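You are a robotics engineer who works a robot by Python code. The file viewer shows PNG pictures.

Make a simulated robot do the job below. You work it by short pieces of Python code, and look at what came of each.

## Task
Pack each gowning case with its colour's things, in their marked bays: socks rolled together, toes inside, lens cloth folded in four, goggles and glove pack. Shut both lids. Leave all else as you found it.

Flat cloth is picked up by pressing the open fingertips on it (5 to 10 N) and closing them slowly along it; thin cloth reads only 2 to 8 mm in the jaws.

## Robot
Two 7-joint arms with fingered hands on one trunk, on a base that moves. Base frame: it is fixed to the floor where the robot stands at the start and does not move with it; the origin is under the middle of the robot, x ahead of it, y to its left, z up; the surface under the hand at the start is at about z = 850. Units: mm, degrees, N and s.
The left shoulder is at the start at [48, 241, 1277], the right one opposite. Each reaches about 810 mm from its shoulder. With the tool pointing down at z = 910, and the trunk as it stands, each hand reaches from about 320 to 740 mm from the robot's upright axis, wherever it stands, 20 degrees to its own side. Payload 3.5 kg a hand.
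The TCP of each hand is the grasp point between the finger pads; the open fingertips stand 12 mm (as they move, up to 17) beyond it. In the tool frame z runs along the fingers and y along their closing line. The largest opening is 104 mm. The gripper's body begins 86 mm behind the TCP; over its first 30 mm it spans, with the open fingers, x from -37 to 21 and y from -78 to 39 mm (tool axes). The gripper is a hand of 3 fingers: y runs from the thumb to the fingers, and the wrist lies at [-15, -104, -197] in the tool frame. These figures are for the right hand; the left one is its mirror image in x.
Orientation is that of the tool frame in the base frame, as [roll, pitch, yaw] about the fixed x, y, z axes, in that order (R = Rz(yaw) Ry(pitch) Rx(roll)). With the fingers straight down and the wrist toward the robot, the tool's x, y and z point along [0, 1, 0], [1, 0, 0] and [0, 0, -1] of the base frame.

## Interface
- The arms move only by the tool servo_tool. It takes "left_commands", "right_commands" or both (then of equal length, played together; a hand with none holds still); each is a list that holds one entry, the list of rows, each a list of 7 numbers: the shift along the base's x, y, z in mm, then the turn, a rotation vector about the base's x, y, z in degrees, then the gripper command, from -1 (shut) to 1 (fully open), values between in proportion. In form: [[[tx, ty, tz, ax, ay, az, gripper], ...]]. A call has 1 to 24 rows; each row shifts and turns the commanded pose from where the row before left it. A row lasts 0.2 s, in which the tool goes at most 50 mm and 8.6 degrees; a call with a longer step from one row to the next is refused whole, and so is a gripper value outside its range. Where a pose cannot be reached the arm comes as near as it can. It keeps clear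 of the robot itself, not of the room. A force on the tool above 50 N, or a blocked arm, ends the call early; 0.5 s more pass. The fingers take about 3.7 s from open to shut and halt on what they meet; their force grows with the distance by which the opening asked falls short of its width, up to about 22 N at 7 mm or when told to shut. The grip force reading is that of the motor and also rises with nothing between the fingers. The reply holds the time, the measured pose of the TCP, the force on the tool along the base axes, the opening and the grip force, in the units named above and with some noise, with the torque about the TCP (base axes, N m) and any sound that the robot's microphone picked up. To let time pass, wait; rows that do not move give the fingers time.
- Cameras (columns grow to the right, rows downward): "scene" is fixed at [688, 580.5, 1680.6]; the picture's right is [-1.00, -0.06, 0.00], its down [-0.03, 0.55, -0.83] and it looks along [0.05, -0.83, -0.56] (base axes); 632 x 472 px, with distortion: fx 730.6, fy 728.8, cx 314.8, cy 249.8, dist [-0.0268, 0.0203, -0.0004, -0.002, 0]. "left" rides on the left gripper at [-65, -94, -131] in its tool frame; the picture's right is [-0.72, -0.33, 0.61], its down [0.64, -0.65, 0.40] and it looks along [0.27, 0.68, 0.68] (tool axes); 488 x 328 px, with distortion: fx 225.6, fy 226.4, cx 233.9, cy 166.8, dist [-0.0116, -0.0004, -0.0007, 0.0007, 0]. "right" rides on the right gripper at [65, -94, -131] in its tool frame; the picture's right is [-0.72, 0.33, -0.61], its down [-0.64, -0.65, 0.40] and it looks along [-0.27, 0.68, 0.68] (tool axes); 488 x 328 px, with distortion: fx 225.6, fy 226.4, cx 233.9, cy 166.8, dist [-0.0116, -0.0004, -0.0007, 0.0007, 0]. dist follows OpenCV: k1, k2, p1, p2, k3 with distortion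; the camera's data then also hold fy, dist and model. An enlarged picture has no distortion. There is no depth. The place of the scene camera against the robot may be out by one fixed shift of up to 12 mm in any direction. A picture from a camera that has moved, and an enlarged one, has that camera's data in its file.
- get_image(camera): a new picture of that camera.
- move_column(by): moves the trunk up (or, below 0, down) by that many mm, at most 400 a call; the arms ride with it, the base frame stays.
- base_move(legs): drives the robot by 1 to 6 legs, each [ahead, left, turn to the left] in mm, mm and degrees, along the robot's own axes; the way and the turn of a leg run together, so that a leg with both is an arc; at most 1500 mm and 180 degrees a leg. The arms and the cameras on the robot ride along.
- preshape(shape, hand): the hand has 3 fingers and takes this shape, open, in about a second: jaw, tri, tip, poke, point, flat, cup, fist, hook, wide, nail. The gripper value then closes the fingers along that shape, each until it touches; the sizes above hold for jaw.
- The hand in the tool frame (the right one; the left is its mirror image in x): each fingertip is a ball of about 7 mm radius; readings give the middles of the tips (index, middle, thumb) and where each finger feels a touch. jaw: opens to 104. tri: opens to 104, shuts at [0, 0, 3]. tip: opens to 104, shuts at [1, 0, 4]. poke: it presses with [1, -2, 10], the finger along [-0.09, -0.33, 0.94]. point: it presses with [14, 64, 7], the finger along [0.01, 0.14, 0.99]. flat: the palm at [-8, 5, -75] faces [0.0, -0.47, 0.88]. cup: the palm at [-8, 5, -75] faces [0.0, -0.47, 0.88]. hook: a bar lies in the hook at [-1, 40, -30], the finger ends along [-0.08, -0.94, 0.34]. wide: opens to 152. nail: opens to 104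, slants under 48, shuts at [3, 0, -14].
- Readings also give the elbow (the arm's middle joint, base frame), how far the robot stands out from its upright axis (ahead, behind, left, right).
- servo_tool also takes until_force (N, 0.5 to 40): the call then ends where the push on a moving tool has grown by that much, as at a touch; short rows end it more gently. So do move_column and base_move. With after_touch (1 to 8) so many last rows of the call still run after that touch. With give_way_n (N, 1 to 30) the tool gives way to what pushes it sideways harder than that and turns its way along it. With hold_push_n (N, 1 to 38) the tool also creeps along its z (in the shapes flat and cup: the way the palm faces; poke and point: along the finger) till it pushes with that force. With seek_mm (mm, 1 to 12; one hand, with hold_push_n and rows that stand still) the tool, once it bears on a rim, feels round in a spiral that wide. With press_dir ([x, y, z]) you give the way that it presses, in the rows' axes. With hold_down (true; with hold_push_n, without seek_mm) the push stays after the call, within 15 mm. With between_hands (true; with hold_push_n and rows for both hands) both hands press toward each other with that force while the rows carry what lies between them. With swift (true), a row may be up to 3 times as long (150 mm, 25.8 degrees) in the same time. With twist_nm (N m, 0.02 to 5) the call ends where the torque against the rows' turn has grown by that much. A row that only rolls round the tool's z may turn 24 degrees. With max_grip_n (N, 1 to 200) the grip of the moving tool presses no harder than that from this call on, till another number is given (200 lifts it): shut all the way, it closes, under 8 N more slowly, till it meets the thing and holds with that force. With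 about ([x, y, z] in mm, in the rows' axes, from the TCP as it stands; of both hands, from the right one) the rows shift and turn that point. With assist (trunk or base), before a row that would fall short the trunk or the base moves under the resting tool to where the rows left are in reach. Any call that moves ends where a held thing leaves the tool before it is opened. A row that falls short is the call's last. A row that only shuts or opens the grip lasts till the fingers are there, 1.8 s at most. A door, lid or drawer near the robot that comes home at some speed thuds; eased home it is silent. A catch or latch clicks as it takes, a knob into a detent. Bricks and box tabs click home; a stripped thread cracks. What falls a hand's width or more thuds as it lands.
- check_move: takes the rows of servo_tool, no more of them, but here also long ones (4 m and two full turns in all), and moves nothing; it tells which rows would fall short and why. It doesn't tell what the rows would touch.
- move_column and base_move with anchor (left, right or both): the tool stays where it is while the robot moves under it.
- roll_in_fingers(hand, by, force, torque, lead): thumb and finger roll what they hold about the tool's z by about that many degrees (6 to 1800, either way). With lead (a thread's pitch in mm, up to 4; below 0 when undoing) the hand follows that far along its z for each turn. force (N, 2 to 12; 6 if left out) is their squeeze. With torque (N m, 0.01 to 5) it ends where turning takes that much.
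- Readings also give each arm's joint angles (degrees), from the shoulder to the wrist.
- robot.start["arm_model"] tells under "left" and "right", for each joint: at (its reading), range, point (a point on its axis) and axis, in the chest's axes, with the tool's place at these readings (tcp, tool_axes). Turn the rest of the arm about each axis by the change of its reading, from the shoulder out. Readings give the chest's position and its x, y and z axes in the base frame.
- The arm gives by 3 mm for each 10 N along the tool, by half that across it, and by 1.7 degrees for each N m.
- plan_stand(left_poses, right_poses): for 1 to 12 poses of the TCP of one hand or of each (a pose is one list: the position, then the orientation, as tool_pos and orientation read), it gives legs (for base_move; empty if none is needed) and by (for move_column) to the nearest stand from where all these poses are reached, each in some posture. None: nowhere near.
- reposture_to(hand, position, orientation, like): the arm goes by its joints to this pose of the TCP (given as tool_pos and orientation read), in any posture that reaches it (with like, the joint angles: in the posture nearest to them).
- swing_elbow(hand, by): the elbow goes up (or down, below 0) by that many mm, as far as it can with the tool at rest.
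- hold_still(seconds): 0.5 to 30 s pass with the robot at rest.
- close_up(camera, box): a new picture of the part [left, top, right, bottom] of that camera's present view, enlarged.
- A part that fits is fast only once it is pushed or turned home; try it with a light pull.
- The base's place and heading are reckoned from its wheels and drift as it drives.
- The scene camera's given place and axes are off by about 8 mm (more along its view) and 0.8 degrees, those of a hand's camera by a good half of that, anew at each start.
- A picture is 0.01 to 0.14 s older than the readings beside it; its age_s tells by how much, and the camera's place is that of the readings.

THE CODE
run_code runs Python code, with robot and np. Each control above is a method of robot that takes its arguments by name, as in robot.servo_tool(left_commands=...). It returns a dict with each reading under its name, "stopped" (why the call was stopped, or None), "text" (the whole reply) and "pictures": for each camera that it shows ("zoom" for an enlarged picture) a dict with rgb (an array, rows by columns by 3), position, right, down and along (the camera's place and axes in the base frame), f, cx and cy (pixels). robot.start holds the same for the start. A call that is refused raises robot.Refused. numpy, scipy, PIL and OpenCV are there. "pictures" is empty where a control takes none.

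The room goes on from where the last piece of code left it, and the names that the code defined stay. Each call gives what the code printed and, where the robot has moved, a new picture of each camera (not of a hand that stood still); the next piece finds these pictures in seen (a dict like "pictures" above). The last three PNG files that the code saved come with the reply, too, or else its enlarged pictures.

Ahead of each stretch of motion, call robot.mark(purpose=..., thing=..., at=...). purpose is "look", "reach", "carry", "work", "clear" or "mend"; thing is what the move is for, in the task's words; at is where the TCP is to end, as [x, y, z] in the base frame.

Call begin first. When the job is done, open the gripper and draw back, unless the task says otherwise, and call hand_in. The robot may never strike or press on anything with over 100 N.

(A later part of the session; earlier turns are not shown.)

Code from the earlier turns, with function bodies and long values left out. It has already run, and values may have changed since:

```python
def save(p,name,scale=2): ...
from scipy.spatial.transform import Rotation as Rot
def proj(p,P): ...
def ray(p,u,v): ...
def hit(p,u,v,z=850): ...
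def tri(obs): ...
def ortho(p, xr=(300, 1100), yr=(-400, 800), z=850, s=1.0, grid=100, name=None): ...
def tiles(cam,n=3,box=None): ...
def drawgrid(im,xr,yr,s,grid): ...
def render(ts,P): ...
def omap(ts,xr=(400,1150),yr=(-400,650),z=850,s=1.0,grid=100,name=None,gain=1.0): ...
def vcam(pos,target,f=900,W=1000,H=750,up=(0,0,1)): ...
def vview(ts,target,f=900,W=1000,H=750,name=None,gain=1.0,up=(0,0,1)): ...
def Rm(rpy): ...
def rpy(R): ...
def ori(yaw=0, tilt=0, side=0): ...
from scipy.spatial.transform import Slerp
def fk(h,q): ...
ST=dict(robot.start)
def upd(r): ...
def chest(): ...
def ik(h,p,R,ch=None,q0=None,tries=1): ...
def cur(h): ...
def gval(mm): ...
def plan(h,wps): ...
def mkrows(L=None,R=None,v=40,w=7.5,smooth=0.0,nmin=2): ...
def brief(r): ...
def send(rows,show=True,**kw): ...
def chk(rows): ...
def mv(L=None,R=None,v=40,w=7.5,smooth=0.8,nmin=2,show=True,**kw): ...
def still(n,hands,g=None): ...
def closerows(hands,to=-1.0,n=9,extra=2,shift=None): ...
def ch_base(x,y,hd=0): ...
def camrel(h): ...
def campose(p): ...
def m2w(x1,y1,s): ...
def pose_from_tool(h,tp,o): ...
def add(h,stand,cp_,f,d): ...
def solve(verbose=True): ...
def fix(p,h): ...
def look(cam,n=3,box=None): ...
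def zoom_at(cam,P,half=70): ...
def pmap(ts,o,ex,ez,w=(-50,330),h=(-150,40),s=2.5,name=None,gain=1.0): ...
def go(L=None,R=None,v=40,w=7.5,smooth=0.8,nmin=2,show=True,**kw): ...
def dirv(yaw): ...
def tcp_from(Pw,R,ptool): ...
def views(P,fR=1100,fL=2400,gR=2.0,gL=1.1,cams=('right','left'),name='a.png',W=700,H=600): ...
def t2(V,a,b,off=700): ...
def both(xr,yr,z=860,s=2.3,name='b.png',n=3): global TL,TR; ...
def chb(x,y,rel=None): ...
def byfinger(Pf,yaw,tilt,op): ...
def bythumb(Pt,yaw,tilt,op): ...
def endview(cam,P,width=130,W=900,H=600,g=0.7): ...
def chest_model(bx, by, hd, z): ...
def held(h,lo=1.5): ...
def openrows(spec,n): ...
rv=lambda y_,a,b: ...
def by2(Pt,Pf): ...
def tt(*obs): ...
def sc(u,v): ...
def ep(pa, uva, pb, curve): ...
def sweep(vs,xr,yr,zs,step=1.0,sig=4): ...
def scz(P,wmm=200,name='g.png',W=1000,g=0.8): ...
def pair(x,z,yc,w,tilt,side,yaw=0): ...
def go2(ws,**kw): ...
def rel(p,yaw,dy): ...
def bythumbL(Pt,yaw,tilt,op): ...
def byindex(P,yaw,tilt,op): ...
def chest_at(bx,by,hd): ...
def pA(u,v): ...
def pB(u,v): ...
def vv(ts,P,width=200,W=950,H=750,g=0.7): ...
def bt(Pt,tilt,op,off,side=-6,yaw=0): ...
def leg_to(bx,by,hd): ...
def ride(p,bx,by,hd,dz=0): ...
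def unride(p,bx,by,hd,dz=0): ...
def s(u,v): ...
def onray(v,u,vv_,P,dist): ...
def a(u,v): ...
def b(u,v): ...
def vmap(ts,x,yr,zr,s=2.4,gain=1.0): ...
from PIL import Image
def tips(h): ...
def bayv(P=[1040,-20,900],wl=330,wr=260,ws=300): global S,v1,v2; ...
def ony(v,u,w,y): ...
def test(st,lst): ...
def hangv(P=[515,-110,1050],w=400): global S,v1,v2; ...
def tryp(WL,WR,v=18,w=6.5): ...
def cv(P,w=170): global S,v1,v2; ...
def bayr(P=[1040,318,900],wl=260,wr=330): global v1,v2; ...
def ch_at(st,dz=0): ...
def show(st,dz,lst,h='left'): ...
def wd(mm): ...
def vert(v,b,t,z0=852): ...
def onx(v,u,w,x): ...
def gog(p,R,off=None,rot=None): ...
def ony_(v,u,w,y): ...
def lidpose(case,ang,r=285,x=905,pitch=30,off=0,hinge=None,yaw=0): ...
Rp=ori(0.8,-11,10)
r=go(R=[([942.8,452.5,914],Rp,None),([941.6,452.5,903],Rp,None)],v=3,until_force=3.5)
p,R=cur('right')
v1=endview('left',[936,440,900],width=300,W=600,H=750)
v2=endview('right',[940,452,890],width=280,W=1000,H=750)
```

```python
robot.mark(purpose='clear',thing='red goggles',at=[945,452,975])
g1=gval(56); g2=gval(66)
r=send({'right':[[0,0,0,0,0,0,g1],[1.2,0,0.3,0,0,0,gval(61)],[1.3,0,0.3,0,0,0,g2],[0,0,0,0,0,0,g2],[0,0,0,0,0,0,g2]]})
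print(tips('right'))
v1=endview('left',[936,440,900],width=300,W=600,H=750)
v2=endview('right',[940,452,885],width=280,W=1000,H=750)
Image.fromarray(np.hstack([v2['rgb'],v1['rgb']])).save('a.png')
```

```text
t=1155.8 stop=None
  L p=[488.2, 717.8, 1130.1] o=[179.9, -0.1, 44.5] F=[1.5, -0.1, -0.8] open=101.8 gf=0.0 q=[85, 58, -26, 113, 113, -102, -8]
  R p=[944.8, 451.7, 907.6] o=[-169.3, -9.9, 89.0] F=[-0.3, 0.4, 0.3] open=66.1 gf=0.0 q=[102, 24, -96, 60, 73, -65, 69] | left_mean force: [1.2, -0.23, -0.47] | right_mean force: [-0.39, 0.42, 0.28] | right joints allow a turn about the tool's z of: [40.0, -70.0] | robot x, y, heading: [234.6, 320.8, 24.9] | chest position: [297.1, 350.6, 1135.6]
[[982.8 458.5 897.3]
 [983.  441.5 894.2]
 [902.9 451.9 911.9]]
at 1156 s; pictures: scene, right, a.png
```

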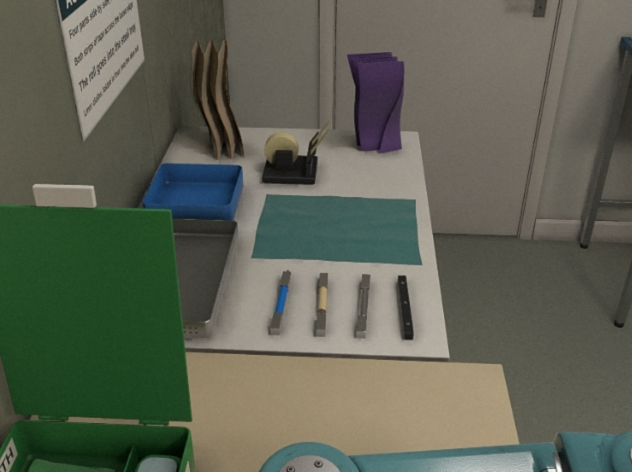

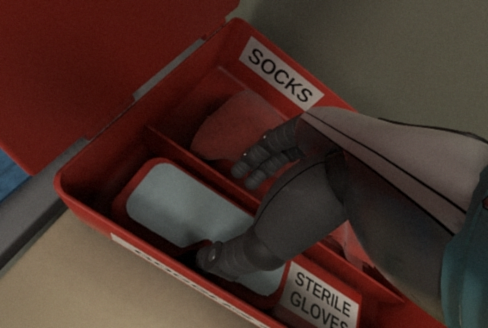

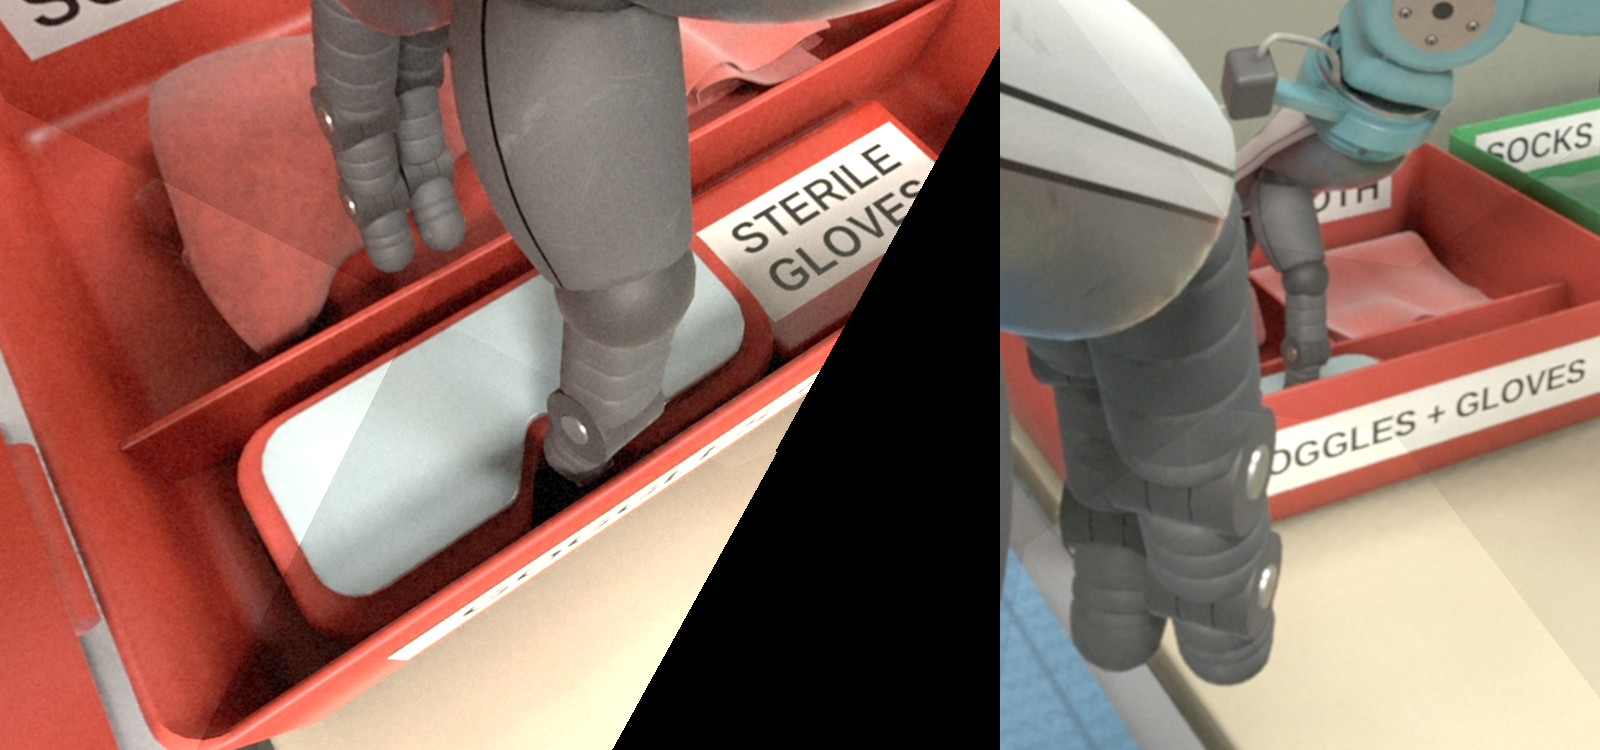

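```python
HR=[0,553,928]
P0,R0l=lidpose('red',96,r=285,x=848,hinge=HR)
print(P0)
pc,Rc=cur('right')
sl=Slerp([0,1],Rot.concatenate([Rc,R0l]))
W=[([947,452,945],Rc,None),([905,450,1015],sl(0.15),55),([840,495,1125],sl(0.6),42),(P0,R0l,40)]
tryp(None,W,v=32,w=7)
W2=W+[(*lidpose('red',a,r=285,x=905,hinge=HR),None) for a in (96,85,70,55,40,25,10,2)]
tryp(None,W2,v=32,w=7)
for w_ in W: print(np.round(w_[0]), (np.array(w_[0])+w_[1].apply([-15,-104,-197])).round(), (np.array(w_[0])+w_[1].apply([65,-94,-131])).round())
pL,RL=cur('left'); print(tips('left'), pL+RL.apply([0,39,-100]), pL+RL.apply([15,-104,-197]), pL+RL.apply([-65,-94,-131]))
```

```text
[ 848.   582.8 1211.4]
20 every row is in reach
36 every row is in reach
[947 452 945] [ 880.  402. 1152.] [ 880.  492. 1100.]
[ 905  450 1015] [ 812.  437. 1217.] [ 808.  512. 1145.]
[ 840  495 1125] [ 658.  543. 1246.] [ 678.  554. 1144.]
[ 848.  583. 1211.] [ 625.  593. 1225.] [ 688.  560. 1148.]
[[ 525.4  671.1 1127.4]
 [ 537.6  683.2 1126. ]
 [ 446.3  761.  1128.5]] [ 515.3  690.  1230.2] [ 425.5  802.5 1326.9] [ 375.6  739.3 1260.8]
at 1156 s; pictures: scene
```

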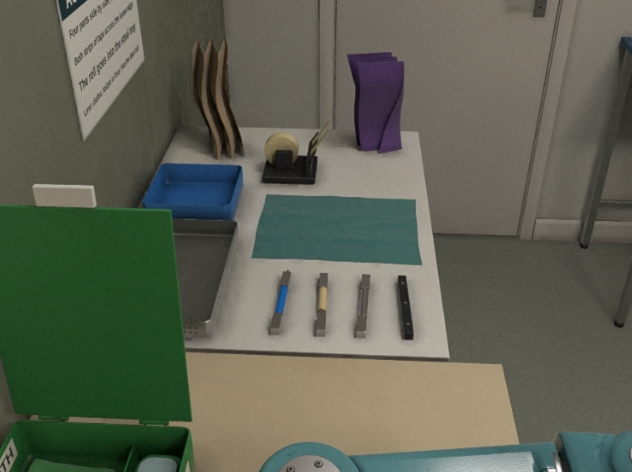

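```python
vh=endview('right',[960,552,930],width=300,W=900,H=900)
robot.mark(purpose='reach',thing='red lid',at=[905,583,1211])
r=go(R=W,v=32,w=7)
print(tips('right'))
va=endview('right',[890,583,1205],width=200,W=700,H=900)
vb=endview('right',[900,555,940],width=260,W=700,H=900)
vl=endview('left',[890,583,1205],width=260,W=700,H=900)
Image.fromarray(np.hstack([vh['rgb'],vb['rgb']])).save('a.png')
Image.fromarray(np.hstack([va['rgb'],vl['rgb']])).save('b.png')
```

```text
t=1160.3 stop=None
  L p=[488.2, 717.7, 1130.4] o=[179.9, -0.1, 44.4] F=[1.1, -0.4, 0.4] open=101.8 gf=0.1 q=[85, 58, -26, 113, 113, -102, -8]
  R p=[848.2, 582.6, 1211.7] o=[-60.5, 84.1, -90.6] F=[-3.2, -4.0, -0.8] open=41.1 gf=0.1 q=[125, -6, -104, 70, 29, -90, 1] | right joints allow a turn about the tool's z of: [80.0, -40.0] | robot x, y, heading: [234.6, 320.8, 24.9] | chest position: [297.1, 350.6, 1135.7]
[[ 865.3  603.  1203.5]
 [ 865.8  605.3 1220.2]
 [ 837.2  556.4 1214.8]]
at 1160 s; pictures: scene, right, a.png, b.png
```

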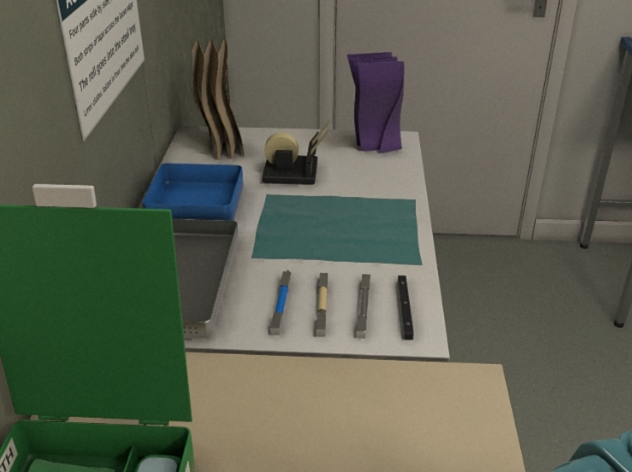

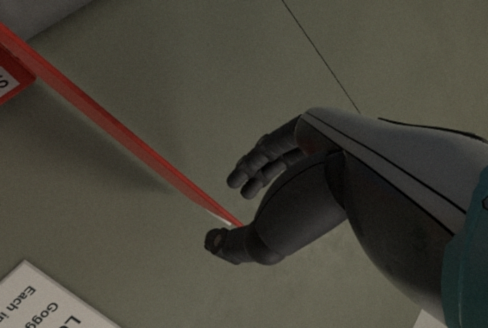

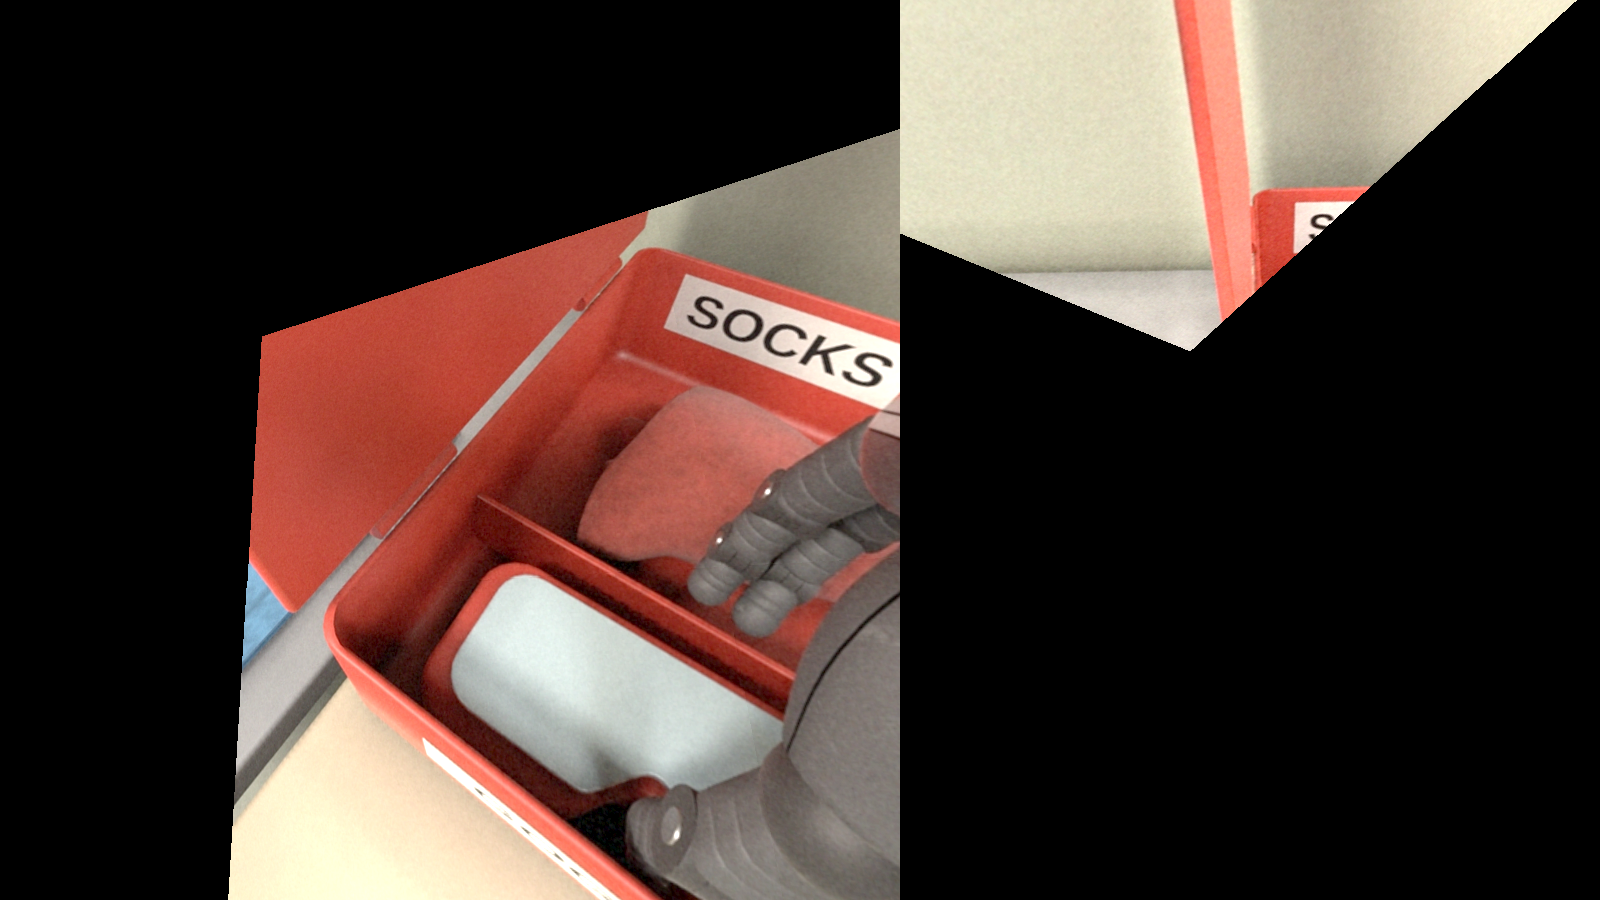

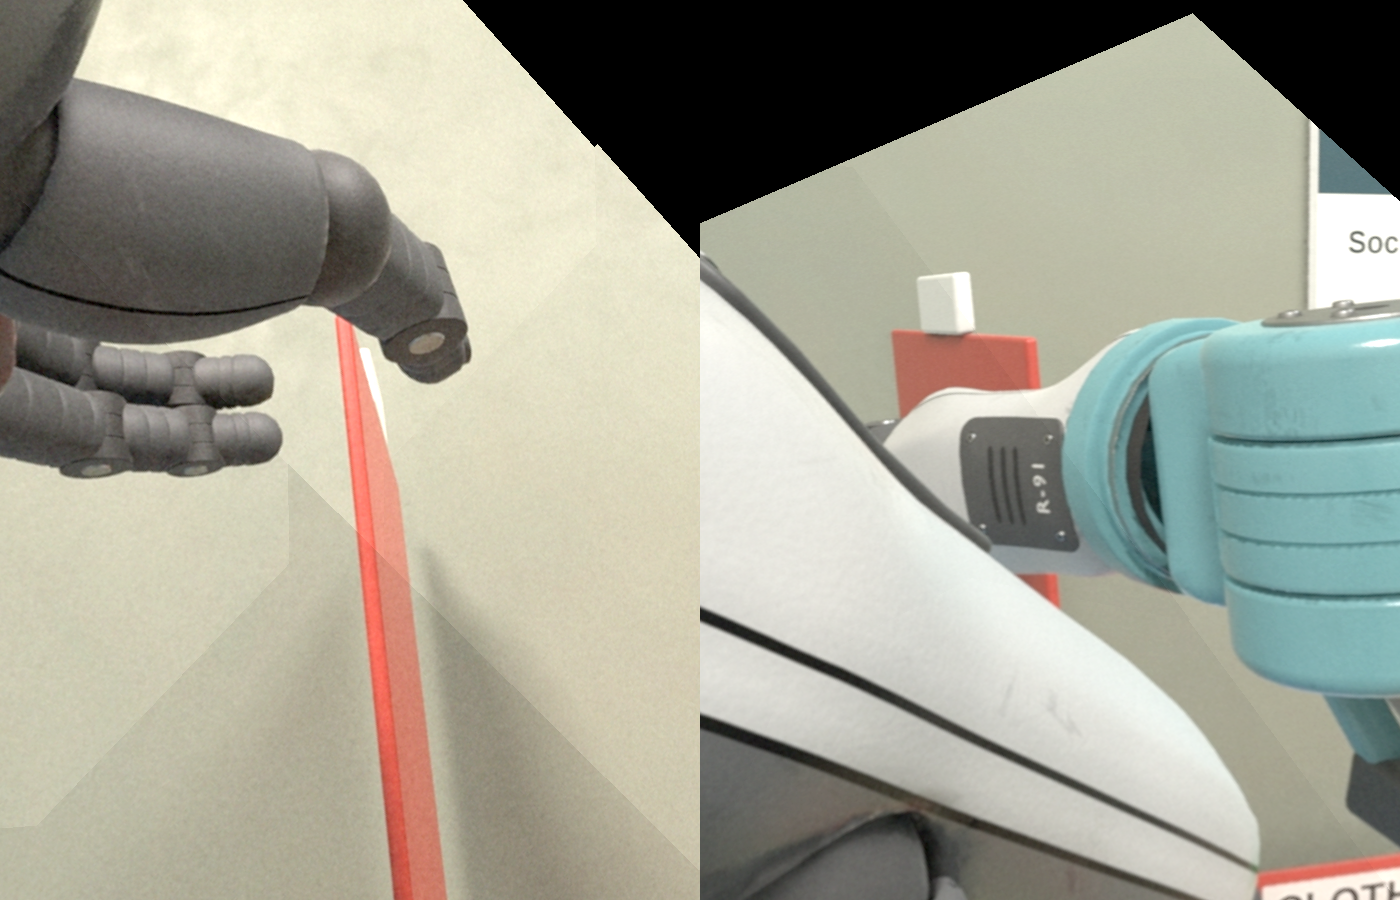

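```python
for uv in [(336,320),(350,320),(356,520),(372,520),(392,895),(410,895)]: print('edge',onx(va,*uv,890))
for uv in [(1174,2),(1195,2),(1219,318),(1232,305)]: print('edge low',onx(vb,uv[0]-900,uv[1],890))
print('back edge',onx(va,400,490,1132),onx(va,445,895,1132),onx(vb,1231-900,2,1132),onx(vb,1252-900,205,1132))
print('top front (left cam)',onx(vl,1033-700,339,890))
print('rim corner back',tt((vh,645,250),(vb,1259-900,191)))
for nm,uv,z in [('barrel',(376,533),926),('barrel',(452,449),926),('barrel',(578,303),926),('barrel',(618,260),926),('lid corner',(293,611),931),('lid corner back',(645,230),931),('rim',(335,598),925),('rim',(490,425),925),('rimF',(345,655),925),('rimF',(600,850),925),('rimB',(700,260),925)]:
    print(nm,hit(vh,*uv,z).round(1))
```

```text
edge [ 890.   587.2 1245.7]
edge [ 890.   583.  1245.5]
edge [ 890.   581.3 1184.7]
edge [ 890.   576.9 1184.7]
edge [ 890.   572.7 1092.3]
edge [ 890.   568.3 1092.4]
edge low [ 890.   572.5 1093.5]
edge low [ 890.   567.7 1093.5]
edge low [ 890.   564.6 1006.5]
edge low [ 890.   560.6 1011.1]
back edge [1132.   580.7 1245.7] [1132.   560.8 1025.1] [1132.   560.  1026.6] [1132.   549.3  916.6]
top front (left cam) [ 890.   589.5 1246.2]
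rim corner back ([1107.5, 545.6, 936.1], array([1.6, 1.6]))
barrel [923.4 553.3 926. ]
barrel [963.3 553.5 926. ]
barrel [1063.4  556.2  926. ]
barrel [1106.1  556.2  926. ]
lid corner [891.2 553.6 931. ]
lid corner back [1131.   554.2  931. ]
rim [901.4 549.6 925. ]
rim [980.9 549.3 925. ]
rimF [891.7 536.7 925. ]
rimF [894.1 465.1 925. ]
rimB [1131.4  523.9  925. ]
at 1160 s; pictures: none, as the robot has not moved
```

```python
HR=[0,554.5,927]
def arc(case,a0,a1,step,**kw):
    n=max(1,int(np.ceil(abs(a1-a0)/step)))
    return [(*lidpose(case,a,**kw),None) for a in np.linspace(a0,a1,n+1)[1:]]
kw=dict(r=287,hinge=HR)
r=go(R=[(*lidpose('red',95.4,x=888,off=1.5,**kw),24),(*lidpose('red',95.4,x=905.5,off=0.5,**kw),13)],v=11,max_grip_n=6)
r=send(still(2,['right']))
print(tips('right'))
va=endview('right',[890,583,1205],width=140,W=800,H=700); Image.fromarray(va['rgb']).save('a.png')
```

```text
t=1162.1 stop=None
  L p=[488.2, 717.9, 1130.1] o=[179.9, -0.1, 44.4] F=[0.6, -0.1, -0.5] open=101.8 gf=0.1 q=[85, 58, -26, 113, 113, -102, -8]
  R p=[905.9, 581.5, 1212.0] o=[-60.8, 84.3, -91.0] F=[-3.7, -3.5, -0.8] open=16.9 gf=3.5 q=[115, -5, -94, 59, 16, -82, -8] | right joints allow a turn about the tool's z of: [70.0, -30.0] | robot x, y, heading: [234.6, 320.8, 24.9] | chest position: [296.7, 350.6, 1136.5]
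t=1163.0 stop=None
  L p=[488.1, 717.8, 1130.1] o=[179.9, -0.1, 44.5] F=[1.1, -0.4, -0.5] open=101.8 gf=0.0 q=[85, 58, -26, 113, 113, -102, -8]
  R p=[905.5, 581.6, 1212.1] o=[-60.8, 84.3, -91.0] F=[-3.7, -3.2, -0.8] open=12.8 gf=0.1 q=[115, -5, -94, 59, 16, -82, -8] | left_mean force: [0.91, -0.16, -0.49] | right_mean force: [-3.78, -3.4, -0.8] | right joints allow a turn about the tool's z of: [70.0, -30.0] | robot x, y, heading: [234.6, 320.8, 24.9] | chest position: [296.7, 350.5, 1136.5]
[[ 915.4  590.3 1205.2]
 [ 916.8  592.9 1222.1]
 [ 901.1  567.  1214.2]]
at 1163 s; pictures: scene, right, a.png
```

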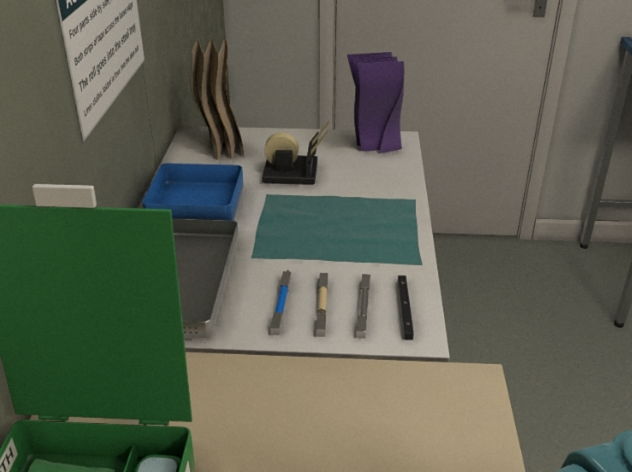

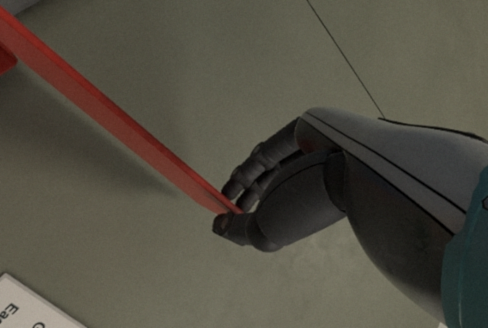

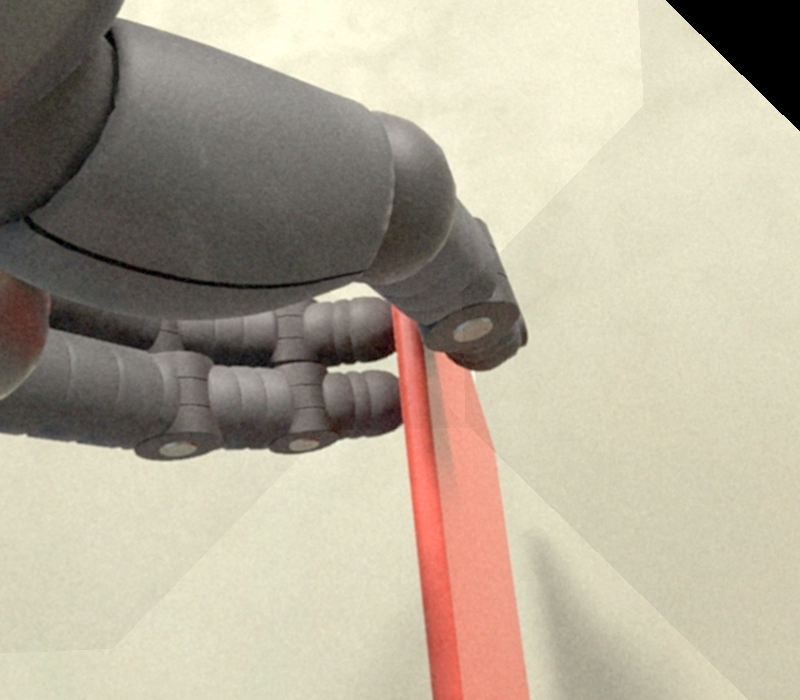

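```python
robot.mark(purpose='work',thing='red lid',at=[893,268,935])
kw=dict(r=287,hinge=HR,x=905.5,off=0.5)
r=go(R=arc('red',95.4,84,4,**kw),v=12,until_force=7)
print(tips('right'))
p,R=cur('right')
va=endview('right',p+[-15,0,-7],width=140,W=800,H=700); Image.fromarray(va['rgb']).save('a.png')
```

```text
t=1165.7 stop=None
  L p=[488.1, 717.8, 1130.1] o=[179.9, -0.1, 44.5] F=[1.0, 0.1, -0.5] open=101.8 gf=0.0 q=[85, 58, -26, 113, 113, -102, -8]
  R p=[905.9, 525.1, 1212.5] o=[117.0, 83.8, 87.0] F=[-2.9, -3.4, -0.8] open=11.2 gf=0.1 q=[114, 8, -91, 79, 12, -89, 2] | right joints allow a turn about the tool's z of: [90.0, -70.0] | robot x, y, heading: [234.6, 320.8, 24.9] | chest position: [296.7, 350.5, 1136.5]
[[ 915.9  535.1 1207.6]
 [ 916.3  533.3 1224.9]
 [ 901.7  511.3 1210.6]]
at 1166 s; pictures: scene, right, a.png
```

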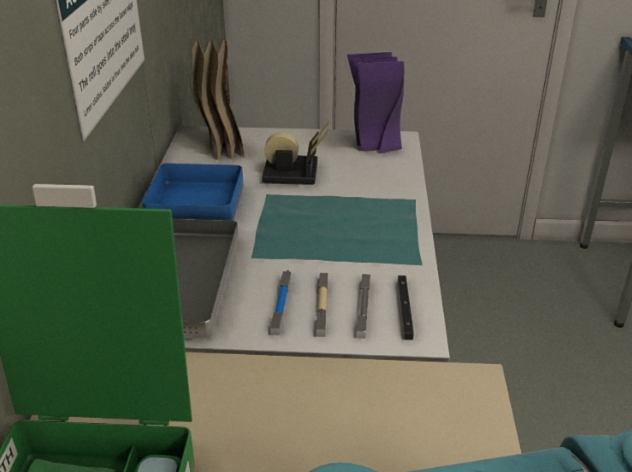

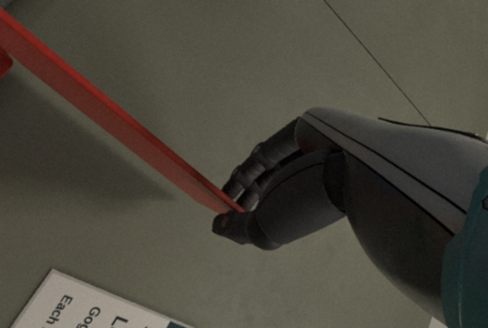

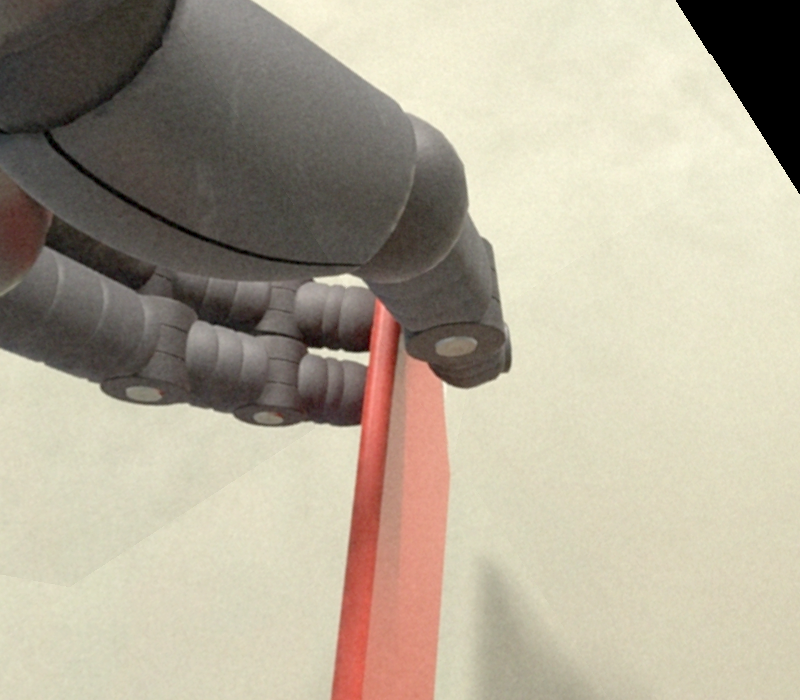

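```python
r=go(R=arc('red',84,11,4,**kw),v=20,w=4.5)
print(tips('right'))
p,R=cur('right')
va=endview('right',p+[-10,0,-15],width=200,W=800,H=700)
vl=endview('left',[960,260,945],width=300,W=800,H=700)
Image.fromarray(np.hstack([va['rgb'],vl['rgb']])).save('a.png')
```

```text
t=1170.1 stop=None
  L p=[488.2, 717.8, 1130.1] o=[179.9, -0.1, 44.5] F=[0.6, -0.4, 0.0] open=101.8 gf=0.1 q=[86, 58, -26, 113, 113, -102, -8]
  R p=[904.9, 272.9, 981.4] o=[120.0, 11.0, 90.5] F=[-2.5, -0.6, -1.6] open=11.8 gf=0.1 q=[75, 59, -89, 124, -30, -91, 89] | right_touch: [-, -, [-0.4, -13.2, -12.2]] | right joints allow a turn about the tool's z of: [190.0, -300.0] | robot x, y, heading: [234.6, 320.8, 24.9] | chest position: [297.3, 350.7, 1135.1]
[[914.8 280.7 989.5]
 [915.4 263.6 992.9]
 [900.7 270.6 967.6]]
at 1170 s; pictures: scene, right, a.png
```

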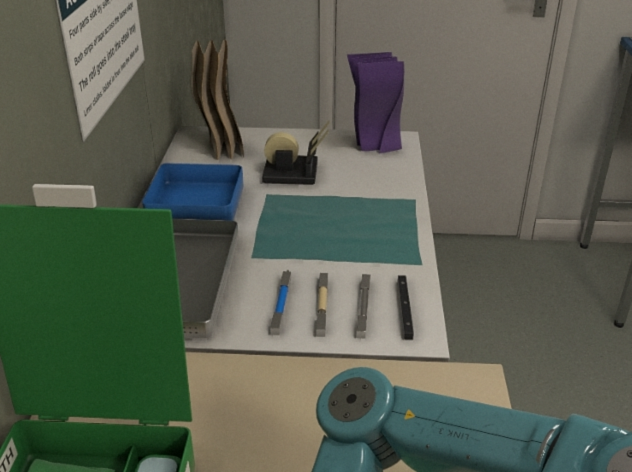

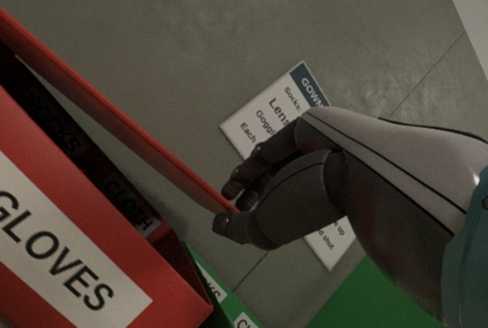

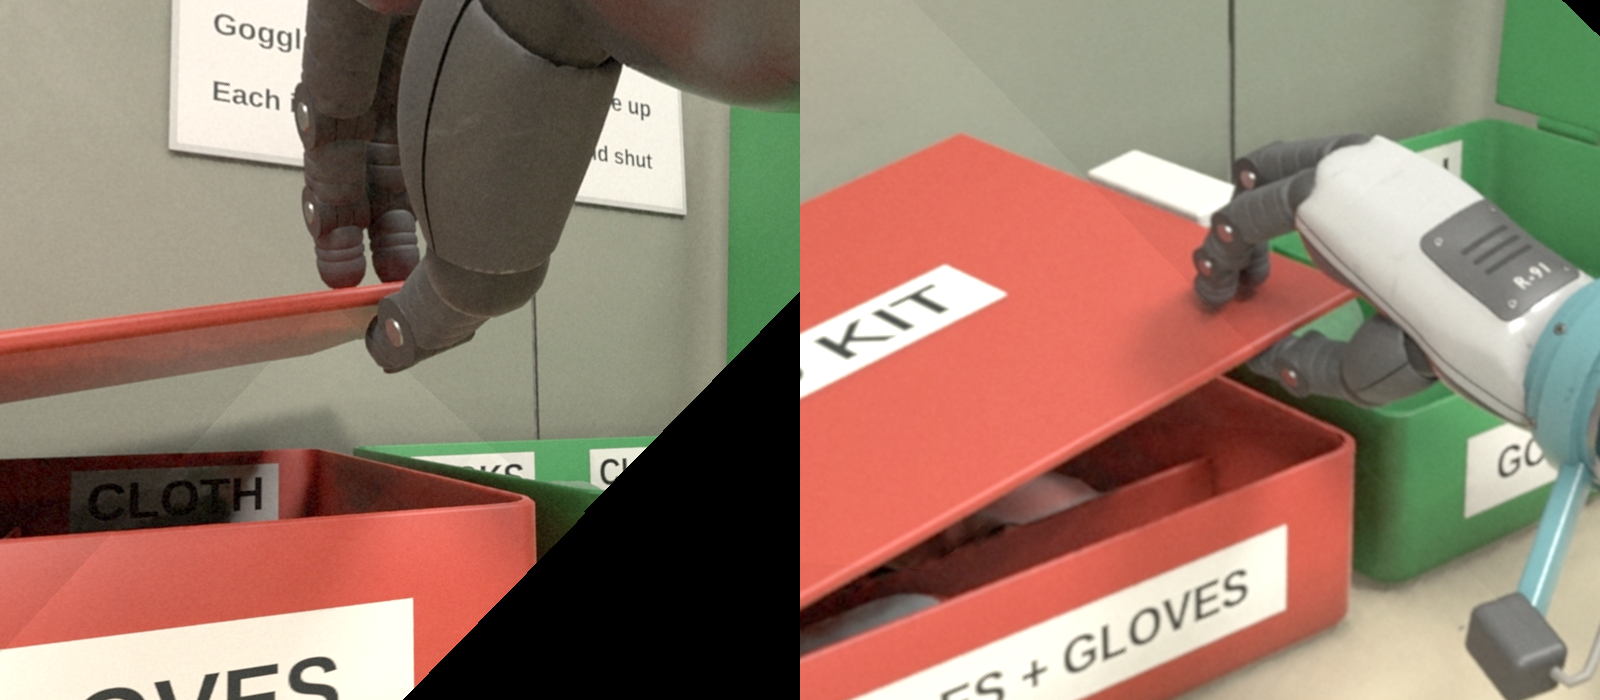

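```python
print(onx(va,100,536,889),onx(va,400,514,889),onx(va,100,332,889),onx(va,350,300,889))
print('label corner',tt((va,412,599),(vl,1287-800,525)))
print('rim corner',tt((va,533,503),(vl,1353-800,440)))
print('lid edge from left',onx(vl,1200-800,376,888), 'tab', hit(vl,1133-800,151,997),hit(vl,1088-800,172,992))
pc,Rc=cur('right')
Rf=lidpose('red',1.5,**kw)[1]
tp=np.array(ST['right_fingertips'])[2]
def bytip(x,z,y=268,R=Rf): return (np.array([x,y,z])-R.apply(tp),R,None)
W=[bytip(900.5,950,269,lidpose('red',6,**kw)[1]),bytip(897,937.5)]
print([np.round(w[0],1) for w in W]); tryp(None,W+[bytip(888,934.5),bytip(880,926),bytip(879,910)],v=10)
```

```text
[889.  339.3 926.6] [889.  275.2 927.2] [889.  340.8 967.4] [889.  287.8 977.2]
label corner ([895.7, 271.2, 903.2], array([2.8, 2.8]))
rim corner ([897.1, 236.5, 925.1], array([3., 3.]))
lid edge from left [888.  319.7 974.4] tab [1041.2  227.6  997. ] [1043.3  248.7  992. ]
[array([904.7, 270.1, 963.9]), array([901.2, 268. , 951.5])]
8 every row is in reach
at 1170 s; pictures: scene
```

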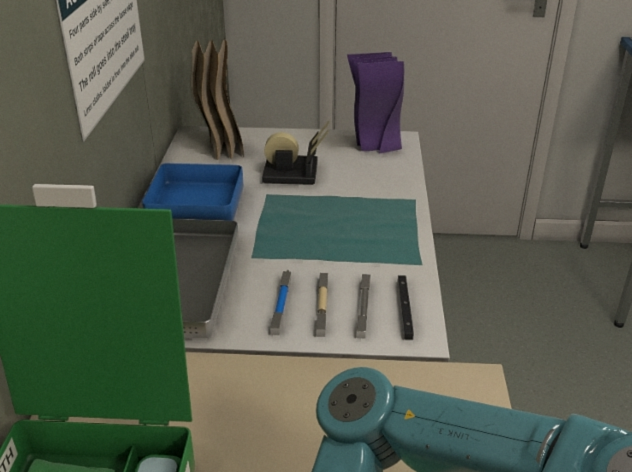

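```python
r=go(R=[bytip(900,950,269,lidpose('red',6,**kw)[1]),bytip(895,937.5)],v=8,w=3,show=False)
print(r['stopped'],r['right_force'],tips('right')[2])
r=go(R=[bytip(889,935),bytip(883,930),bytip(879.5,923)],v=2.5,until_force=5)
print(tips('right'))
p,R=cur('right')
va=endview('right',[890,268,930],width=160,W=800,H=700)
vl=endview('left',[960,260,930],width=300,W=800,H=700)
Image.fromarray(np.hstack([va['rgb'],vl['rgb']])).save('a.png')
```

```text
None [-3.7, -0.9, -1.0] [894.3 267.5 936.6]
t=1174.1 stop=None
  L p=[488.1, 717.8, 1130.1] o=[179.9, -0.1, 44.5] F=[0.6, 0.0, -0.8] open=101.8 gf=0.0 q=[86, 58, -26, 113, 113, -102, -8]
  R p=[883.5, 268.1, 937.7] o=[120.1, 1.7, 90.0] F=[-3.1, -0.1, 0.4] open=12.4 gf=0.0 q=[66, 58, -90, 123, -37, -95, 101] | right joints allow a turn about the tool's z of: [190.0, -300.0] | robot x, y, heading: [234.6, 320.8, 24.9] | chest position: [297.2, 350.7, 1135.2] | heard: thud
[[893.4 274.4 946.9]
 [893.9 257.  947.5]
 [878.5 267.5 923.7]]
at 1174 s; pictures: scene, right, a.png
```

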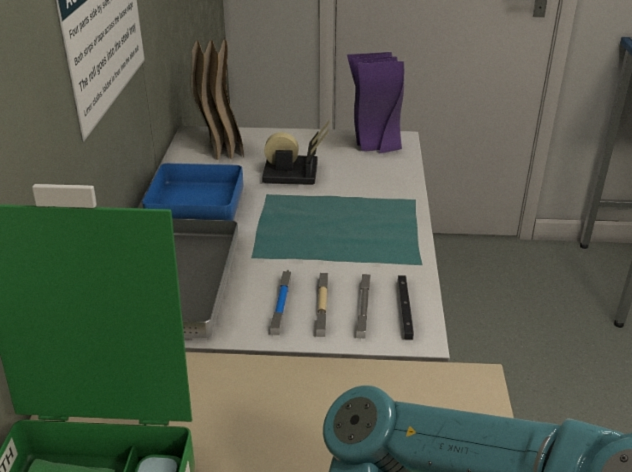

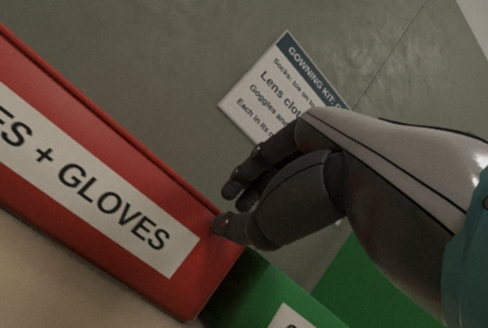

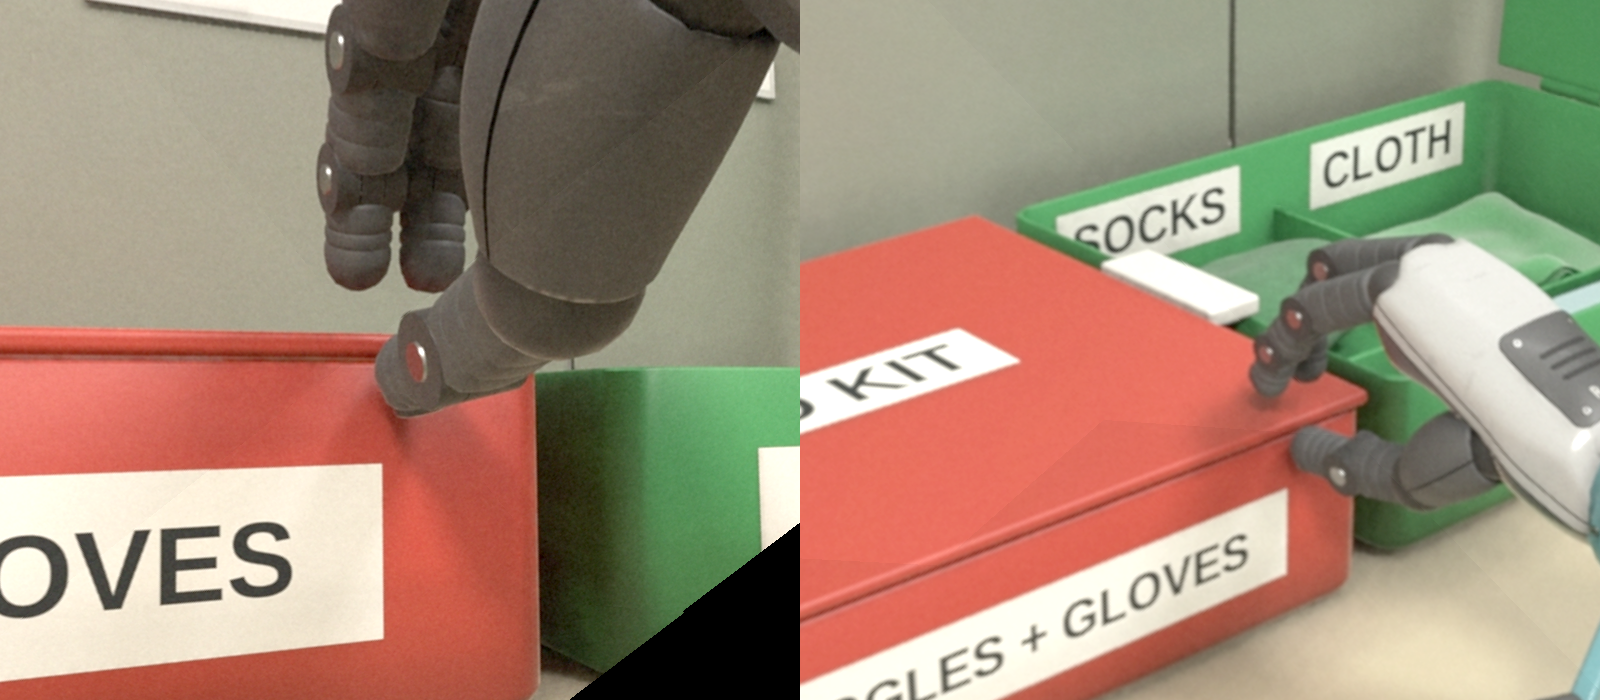

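```python
va=endview('right',[890,330,927],width=150,W=1000,H=400)
vb=endview('right',[890,460,927],width=150,W=1000,H=400)
vl=endview('left',[1010,215,928],width=130,W=800,H=800)
Image.fromarray(np.hstack([np.vstack([va['rgb'],vb['rgb']]),vl['rgb']])).save('a.png')
```

```text
at 1174 s; pictures: a.png
```

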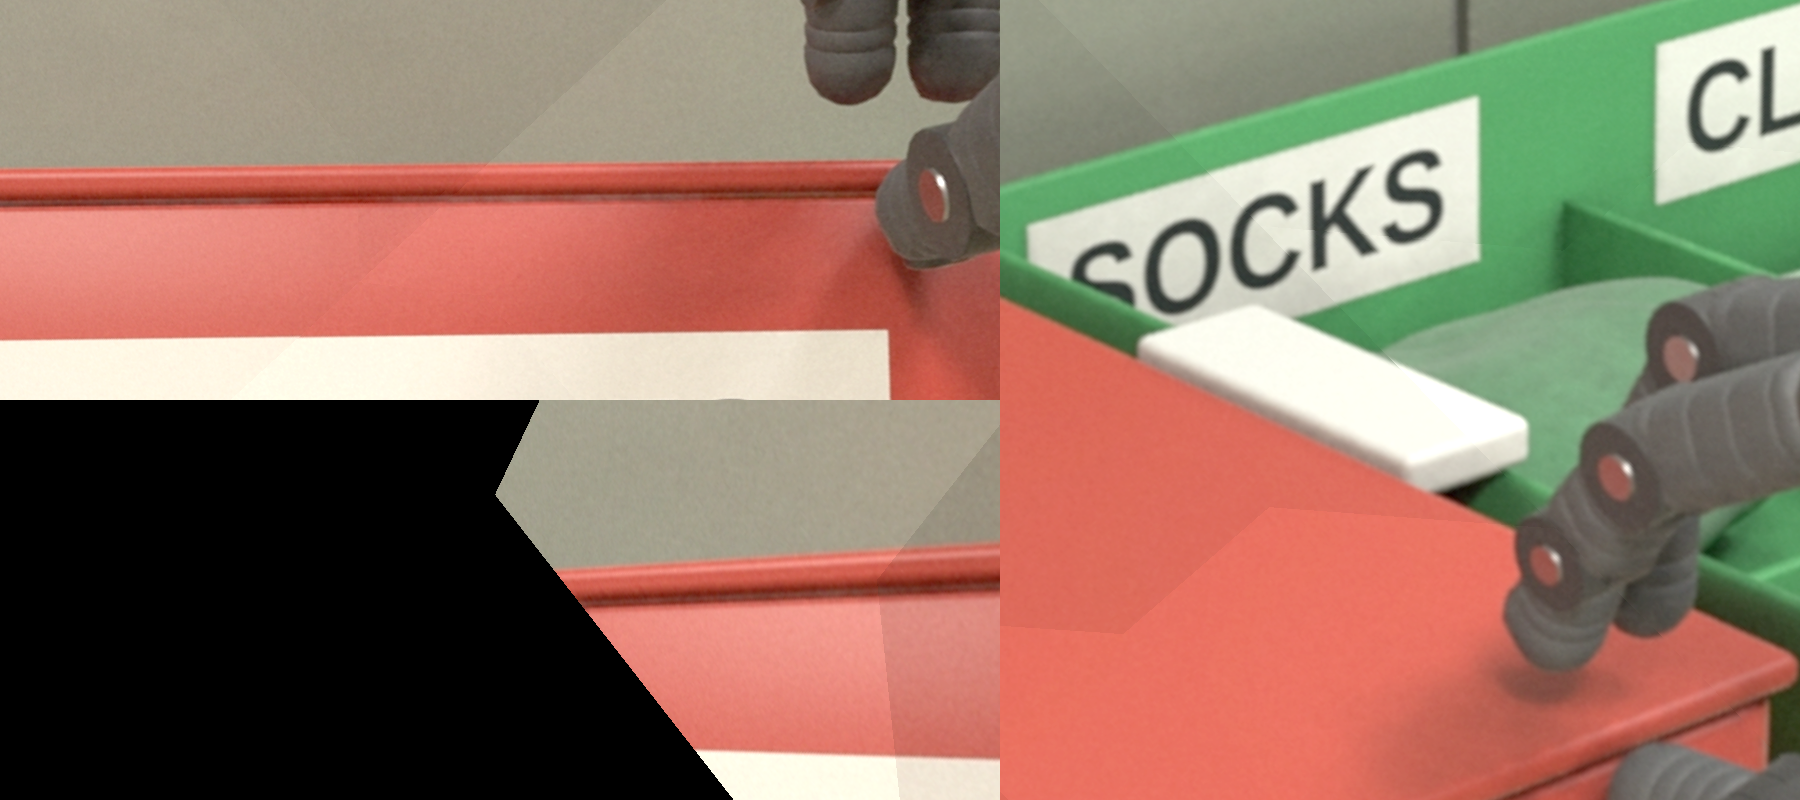

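```python
HG=[0,-106,927]
P0,R0g=lidpose('green',95.4,r=287,x=852,hinge=HG)
pc,Rc=cur('right'); sl=Slerp([0,1],Rot.concatenate([Rc,R0g]))
W=[([858,262,948],Rc,16),([850,180,1030],sl(0.2),28),([850,10,1160],sl(0.65),40),(P0,R0g,40)]
tryp(None,W,v=34,w=7)
tryp(None,W+[(*lidpose('green',a,r=287,x=909,hinge=HG),None) for a in (95,85,70,55,40,25,10,2)],v=32,w=7)
```

```text
17 right hand would fall short: row 6, 7, 8, 9, 10, 11 (row 6: joint 4 at its end (1 is at the shoulder); short by 33.0 mm and 7.0 degrees; another posture of the arm reaches the last pose; with assist the robot looks for a place from which the rows are in reach)
34 right hand would fall short: row 3, 4, 5, 6, 7 (row 3: joint 4 at its end (1 is at the shoulder); short by 27.0 mm and 5.0 degrees; another posture of the arm reaches the last pose; with assist the robot looks for a place from which the rows are in reach)
at 1174 s; pictures: scene
```

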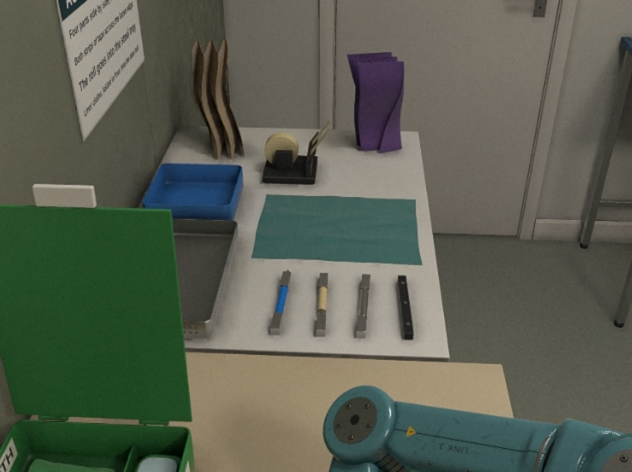

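```python
W=[([866,262,955],Rc,16),([900,190,1030],sl(0.2),26),([902,70,1115],sl(0.5),36),([872,-45,1182],sl(0.8),40),(P0,R0g,40)]
tryp(None,W,v=34,w=7)
tryp(None,W+[(*lidpose('green',a,r=287,x=909,hinge=HG),None) for a in (95,85,70,55,40,25,10,2)],v=32,w=7)
```

```text
17 every row is in reach
34 every row is in reach
at 1174 s; pictures: scene
```

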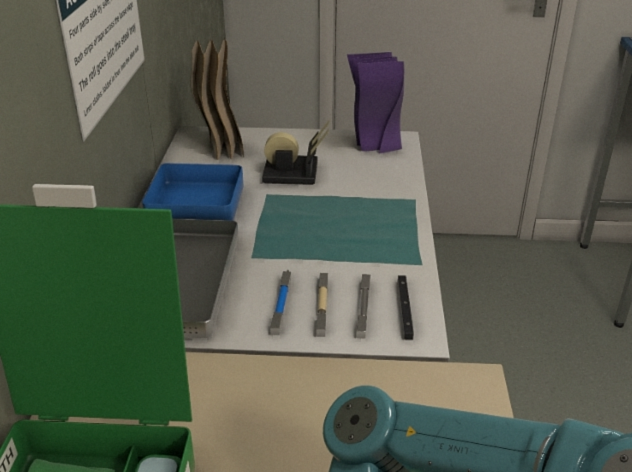

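```python
robot.mark(purpose='reach',thing='green lid',at=[909,-133,1213])
r=go(R=W,v=32,w=7)
print(tips('right'))
va=endview('right',[895,-133,1205],width=200,W=700,H=900)
vb=endview('right',[900,-106,960],width=300,W=700,H=900)
vl=endview('left',[980,50,915],width=380,W=1100,H=700)
Image.fromarray(np.hstack([va['rgb'],vb['rgb']])).save('a.png')
Image.fromarray(vl['rgb']).save('b.png')
vs=scz([890,-135,1215],220,'s.png')
```

```text
t=1178.1 stop=None
  L p=[488.1, 717.7, 1130.1] o=[179.9, -0.1, 44.5] F=[1.1, 0.1, -0.6] open=101.8 gf=0.0 q=[85, 58, -26, 113, 113, -102, -8]
  R p=[852.1, -134.2, 1213.3] o=[-59.6, -84.7, -90.6] F=[-6.1, -1.9, -0.5] open=38.2 gf=0.1 q=[100, 131, -76, 115, 41, -20, 148] | right joints allow a turn about the tool's z of: [20.0, -360.0] | robot x, y, heading: [234.6, 320.8, 24.9] | chest position: [297.1, 350.6, 1135.3]
[[ 869.3 -156.1 1217.2]
 [ 868.9 -154.8 1200.9]
 [ 840.7 -108.8 1215.4]]
at 1178 s; pictures: scene, right, a.png, b.png, s.png
```

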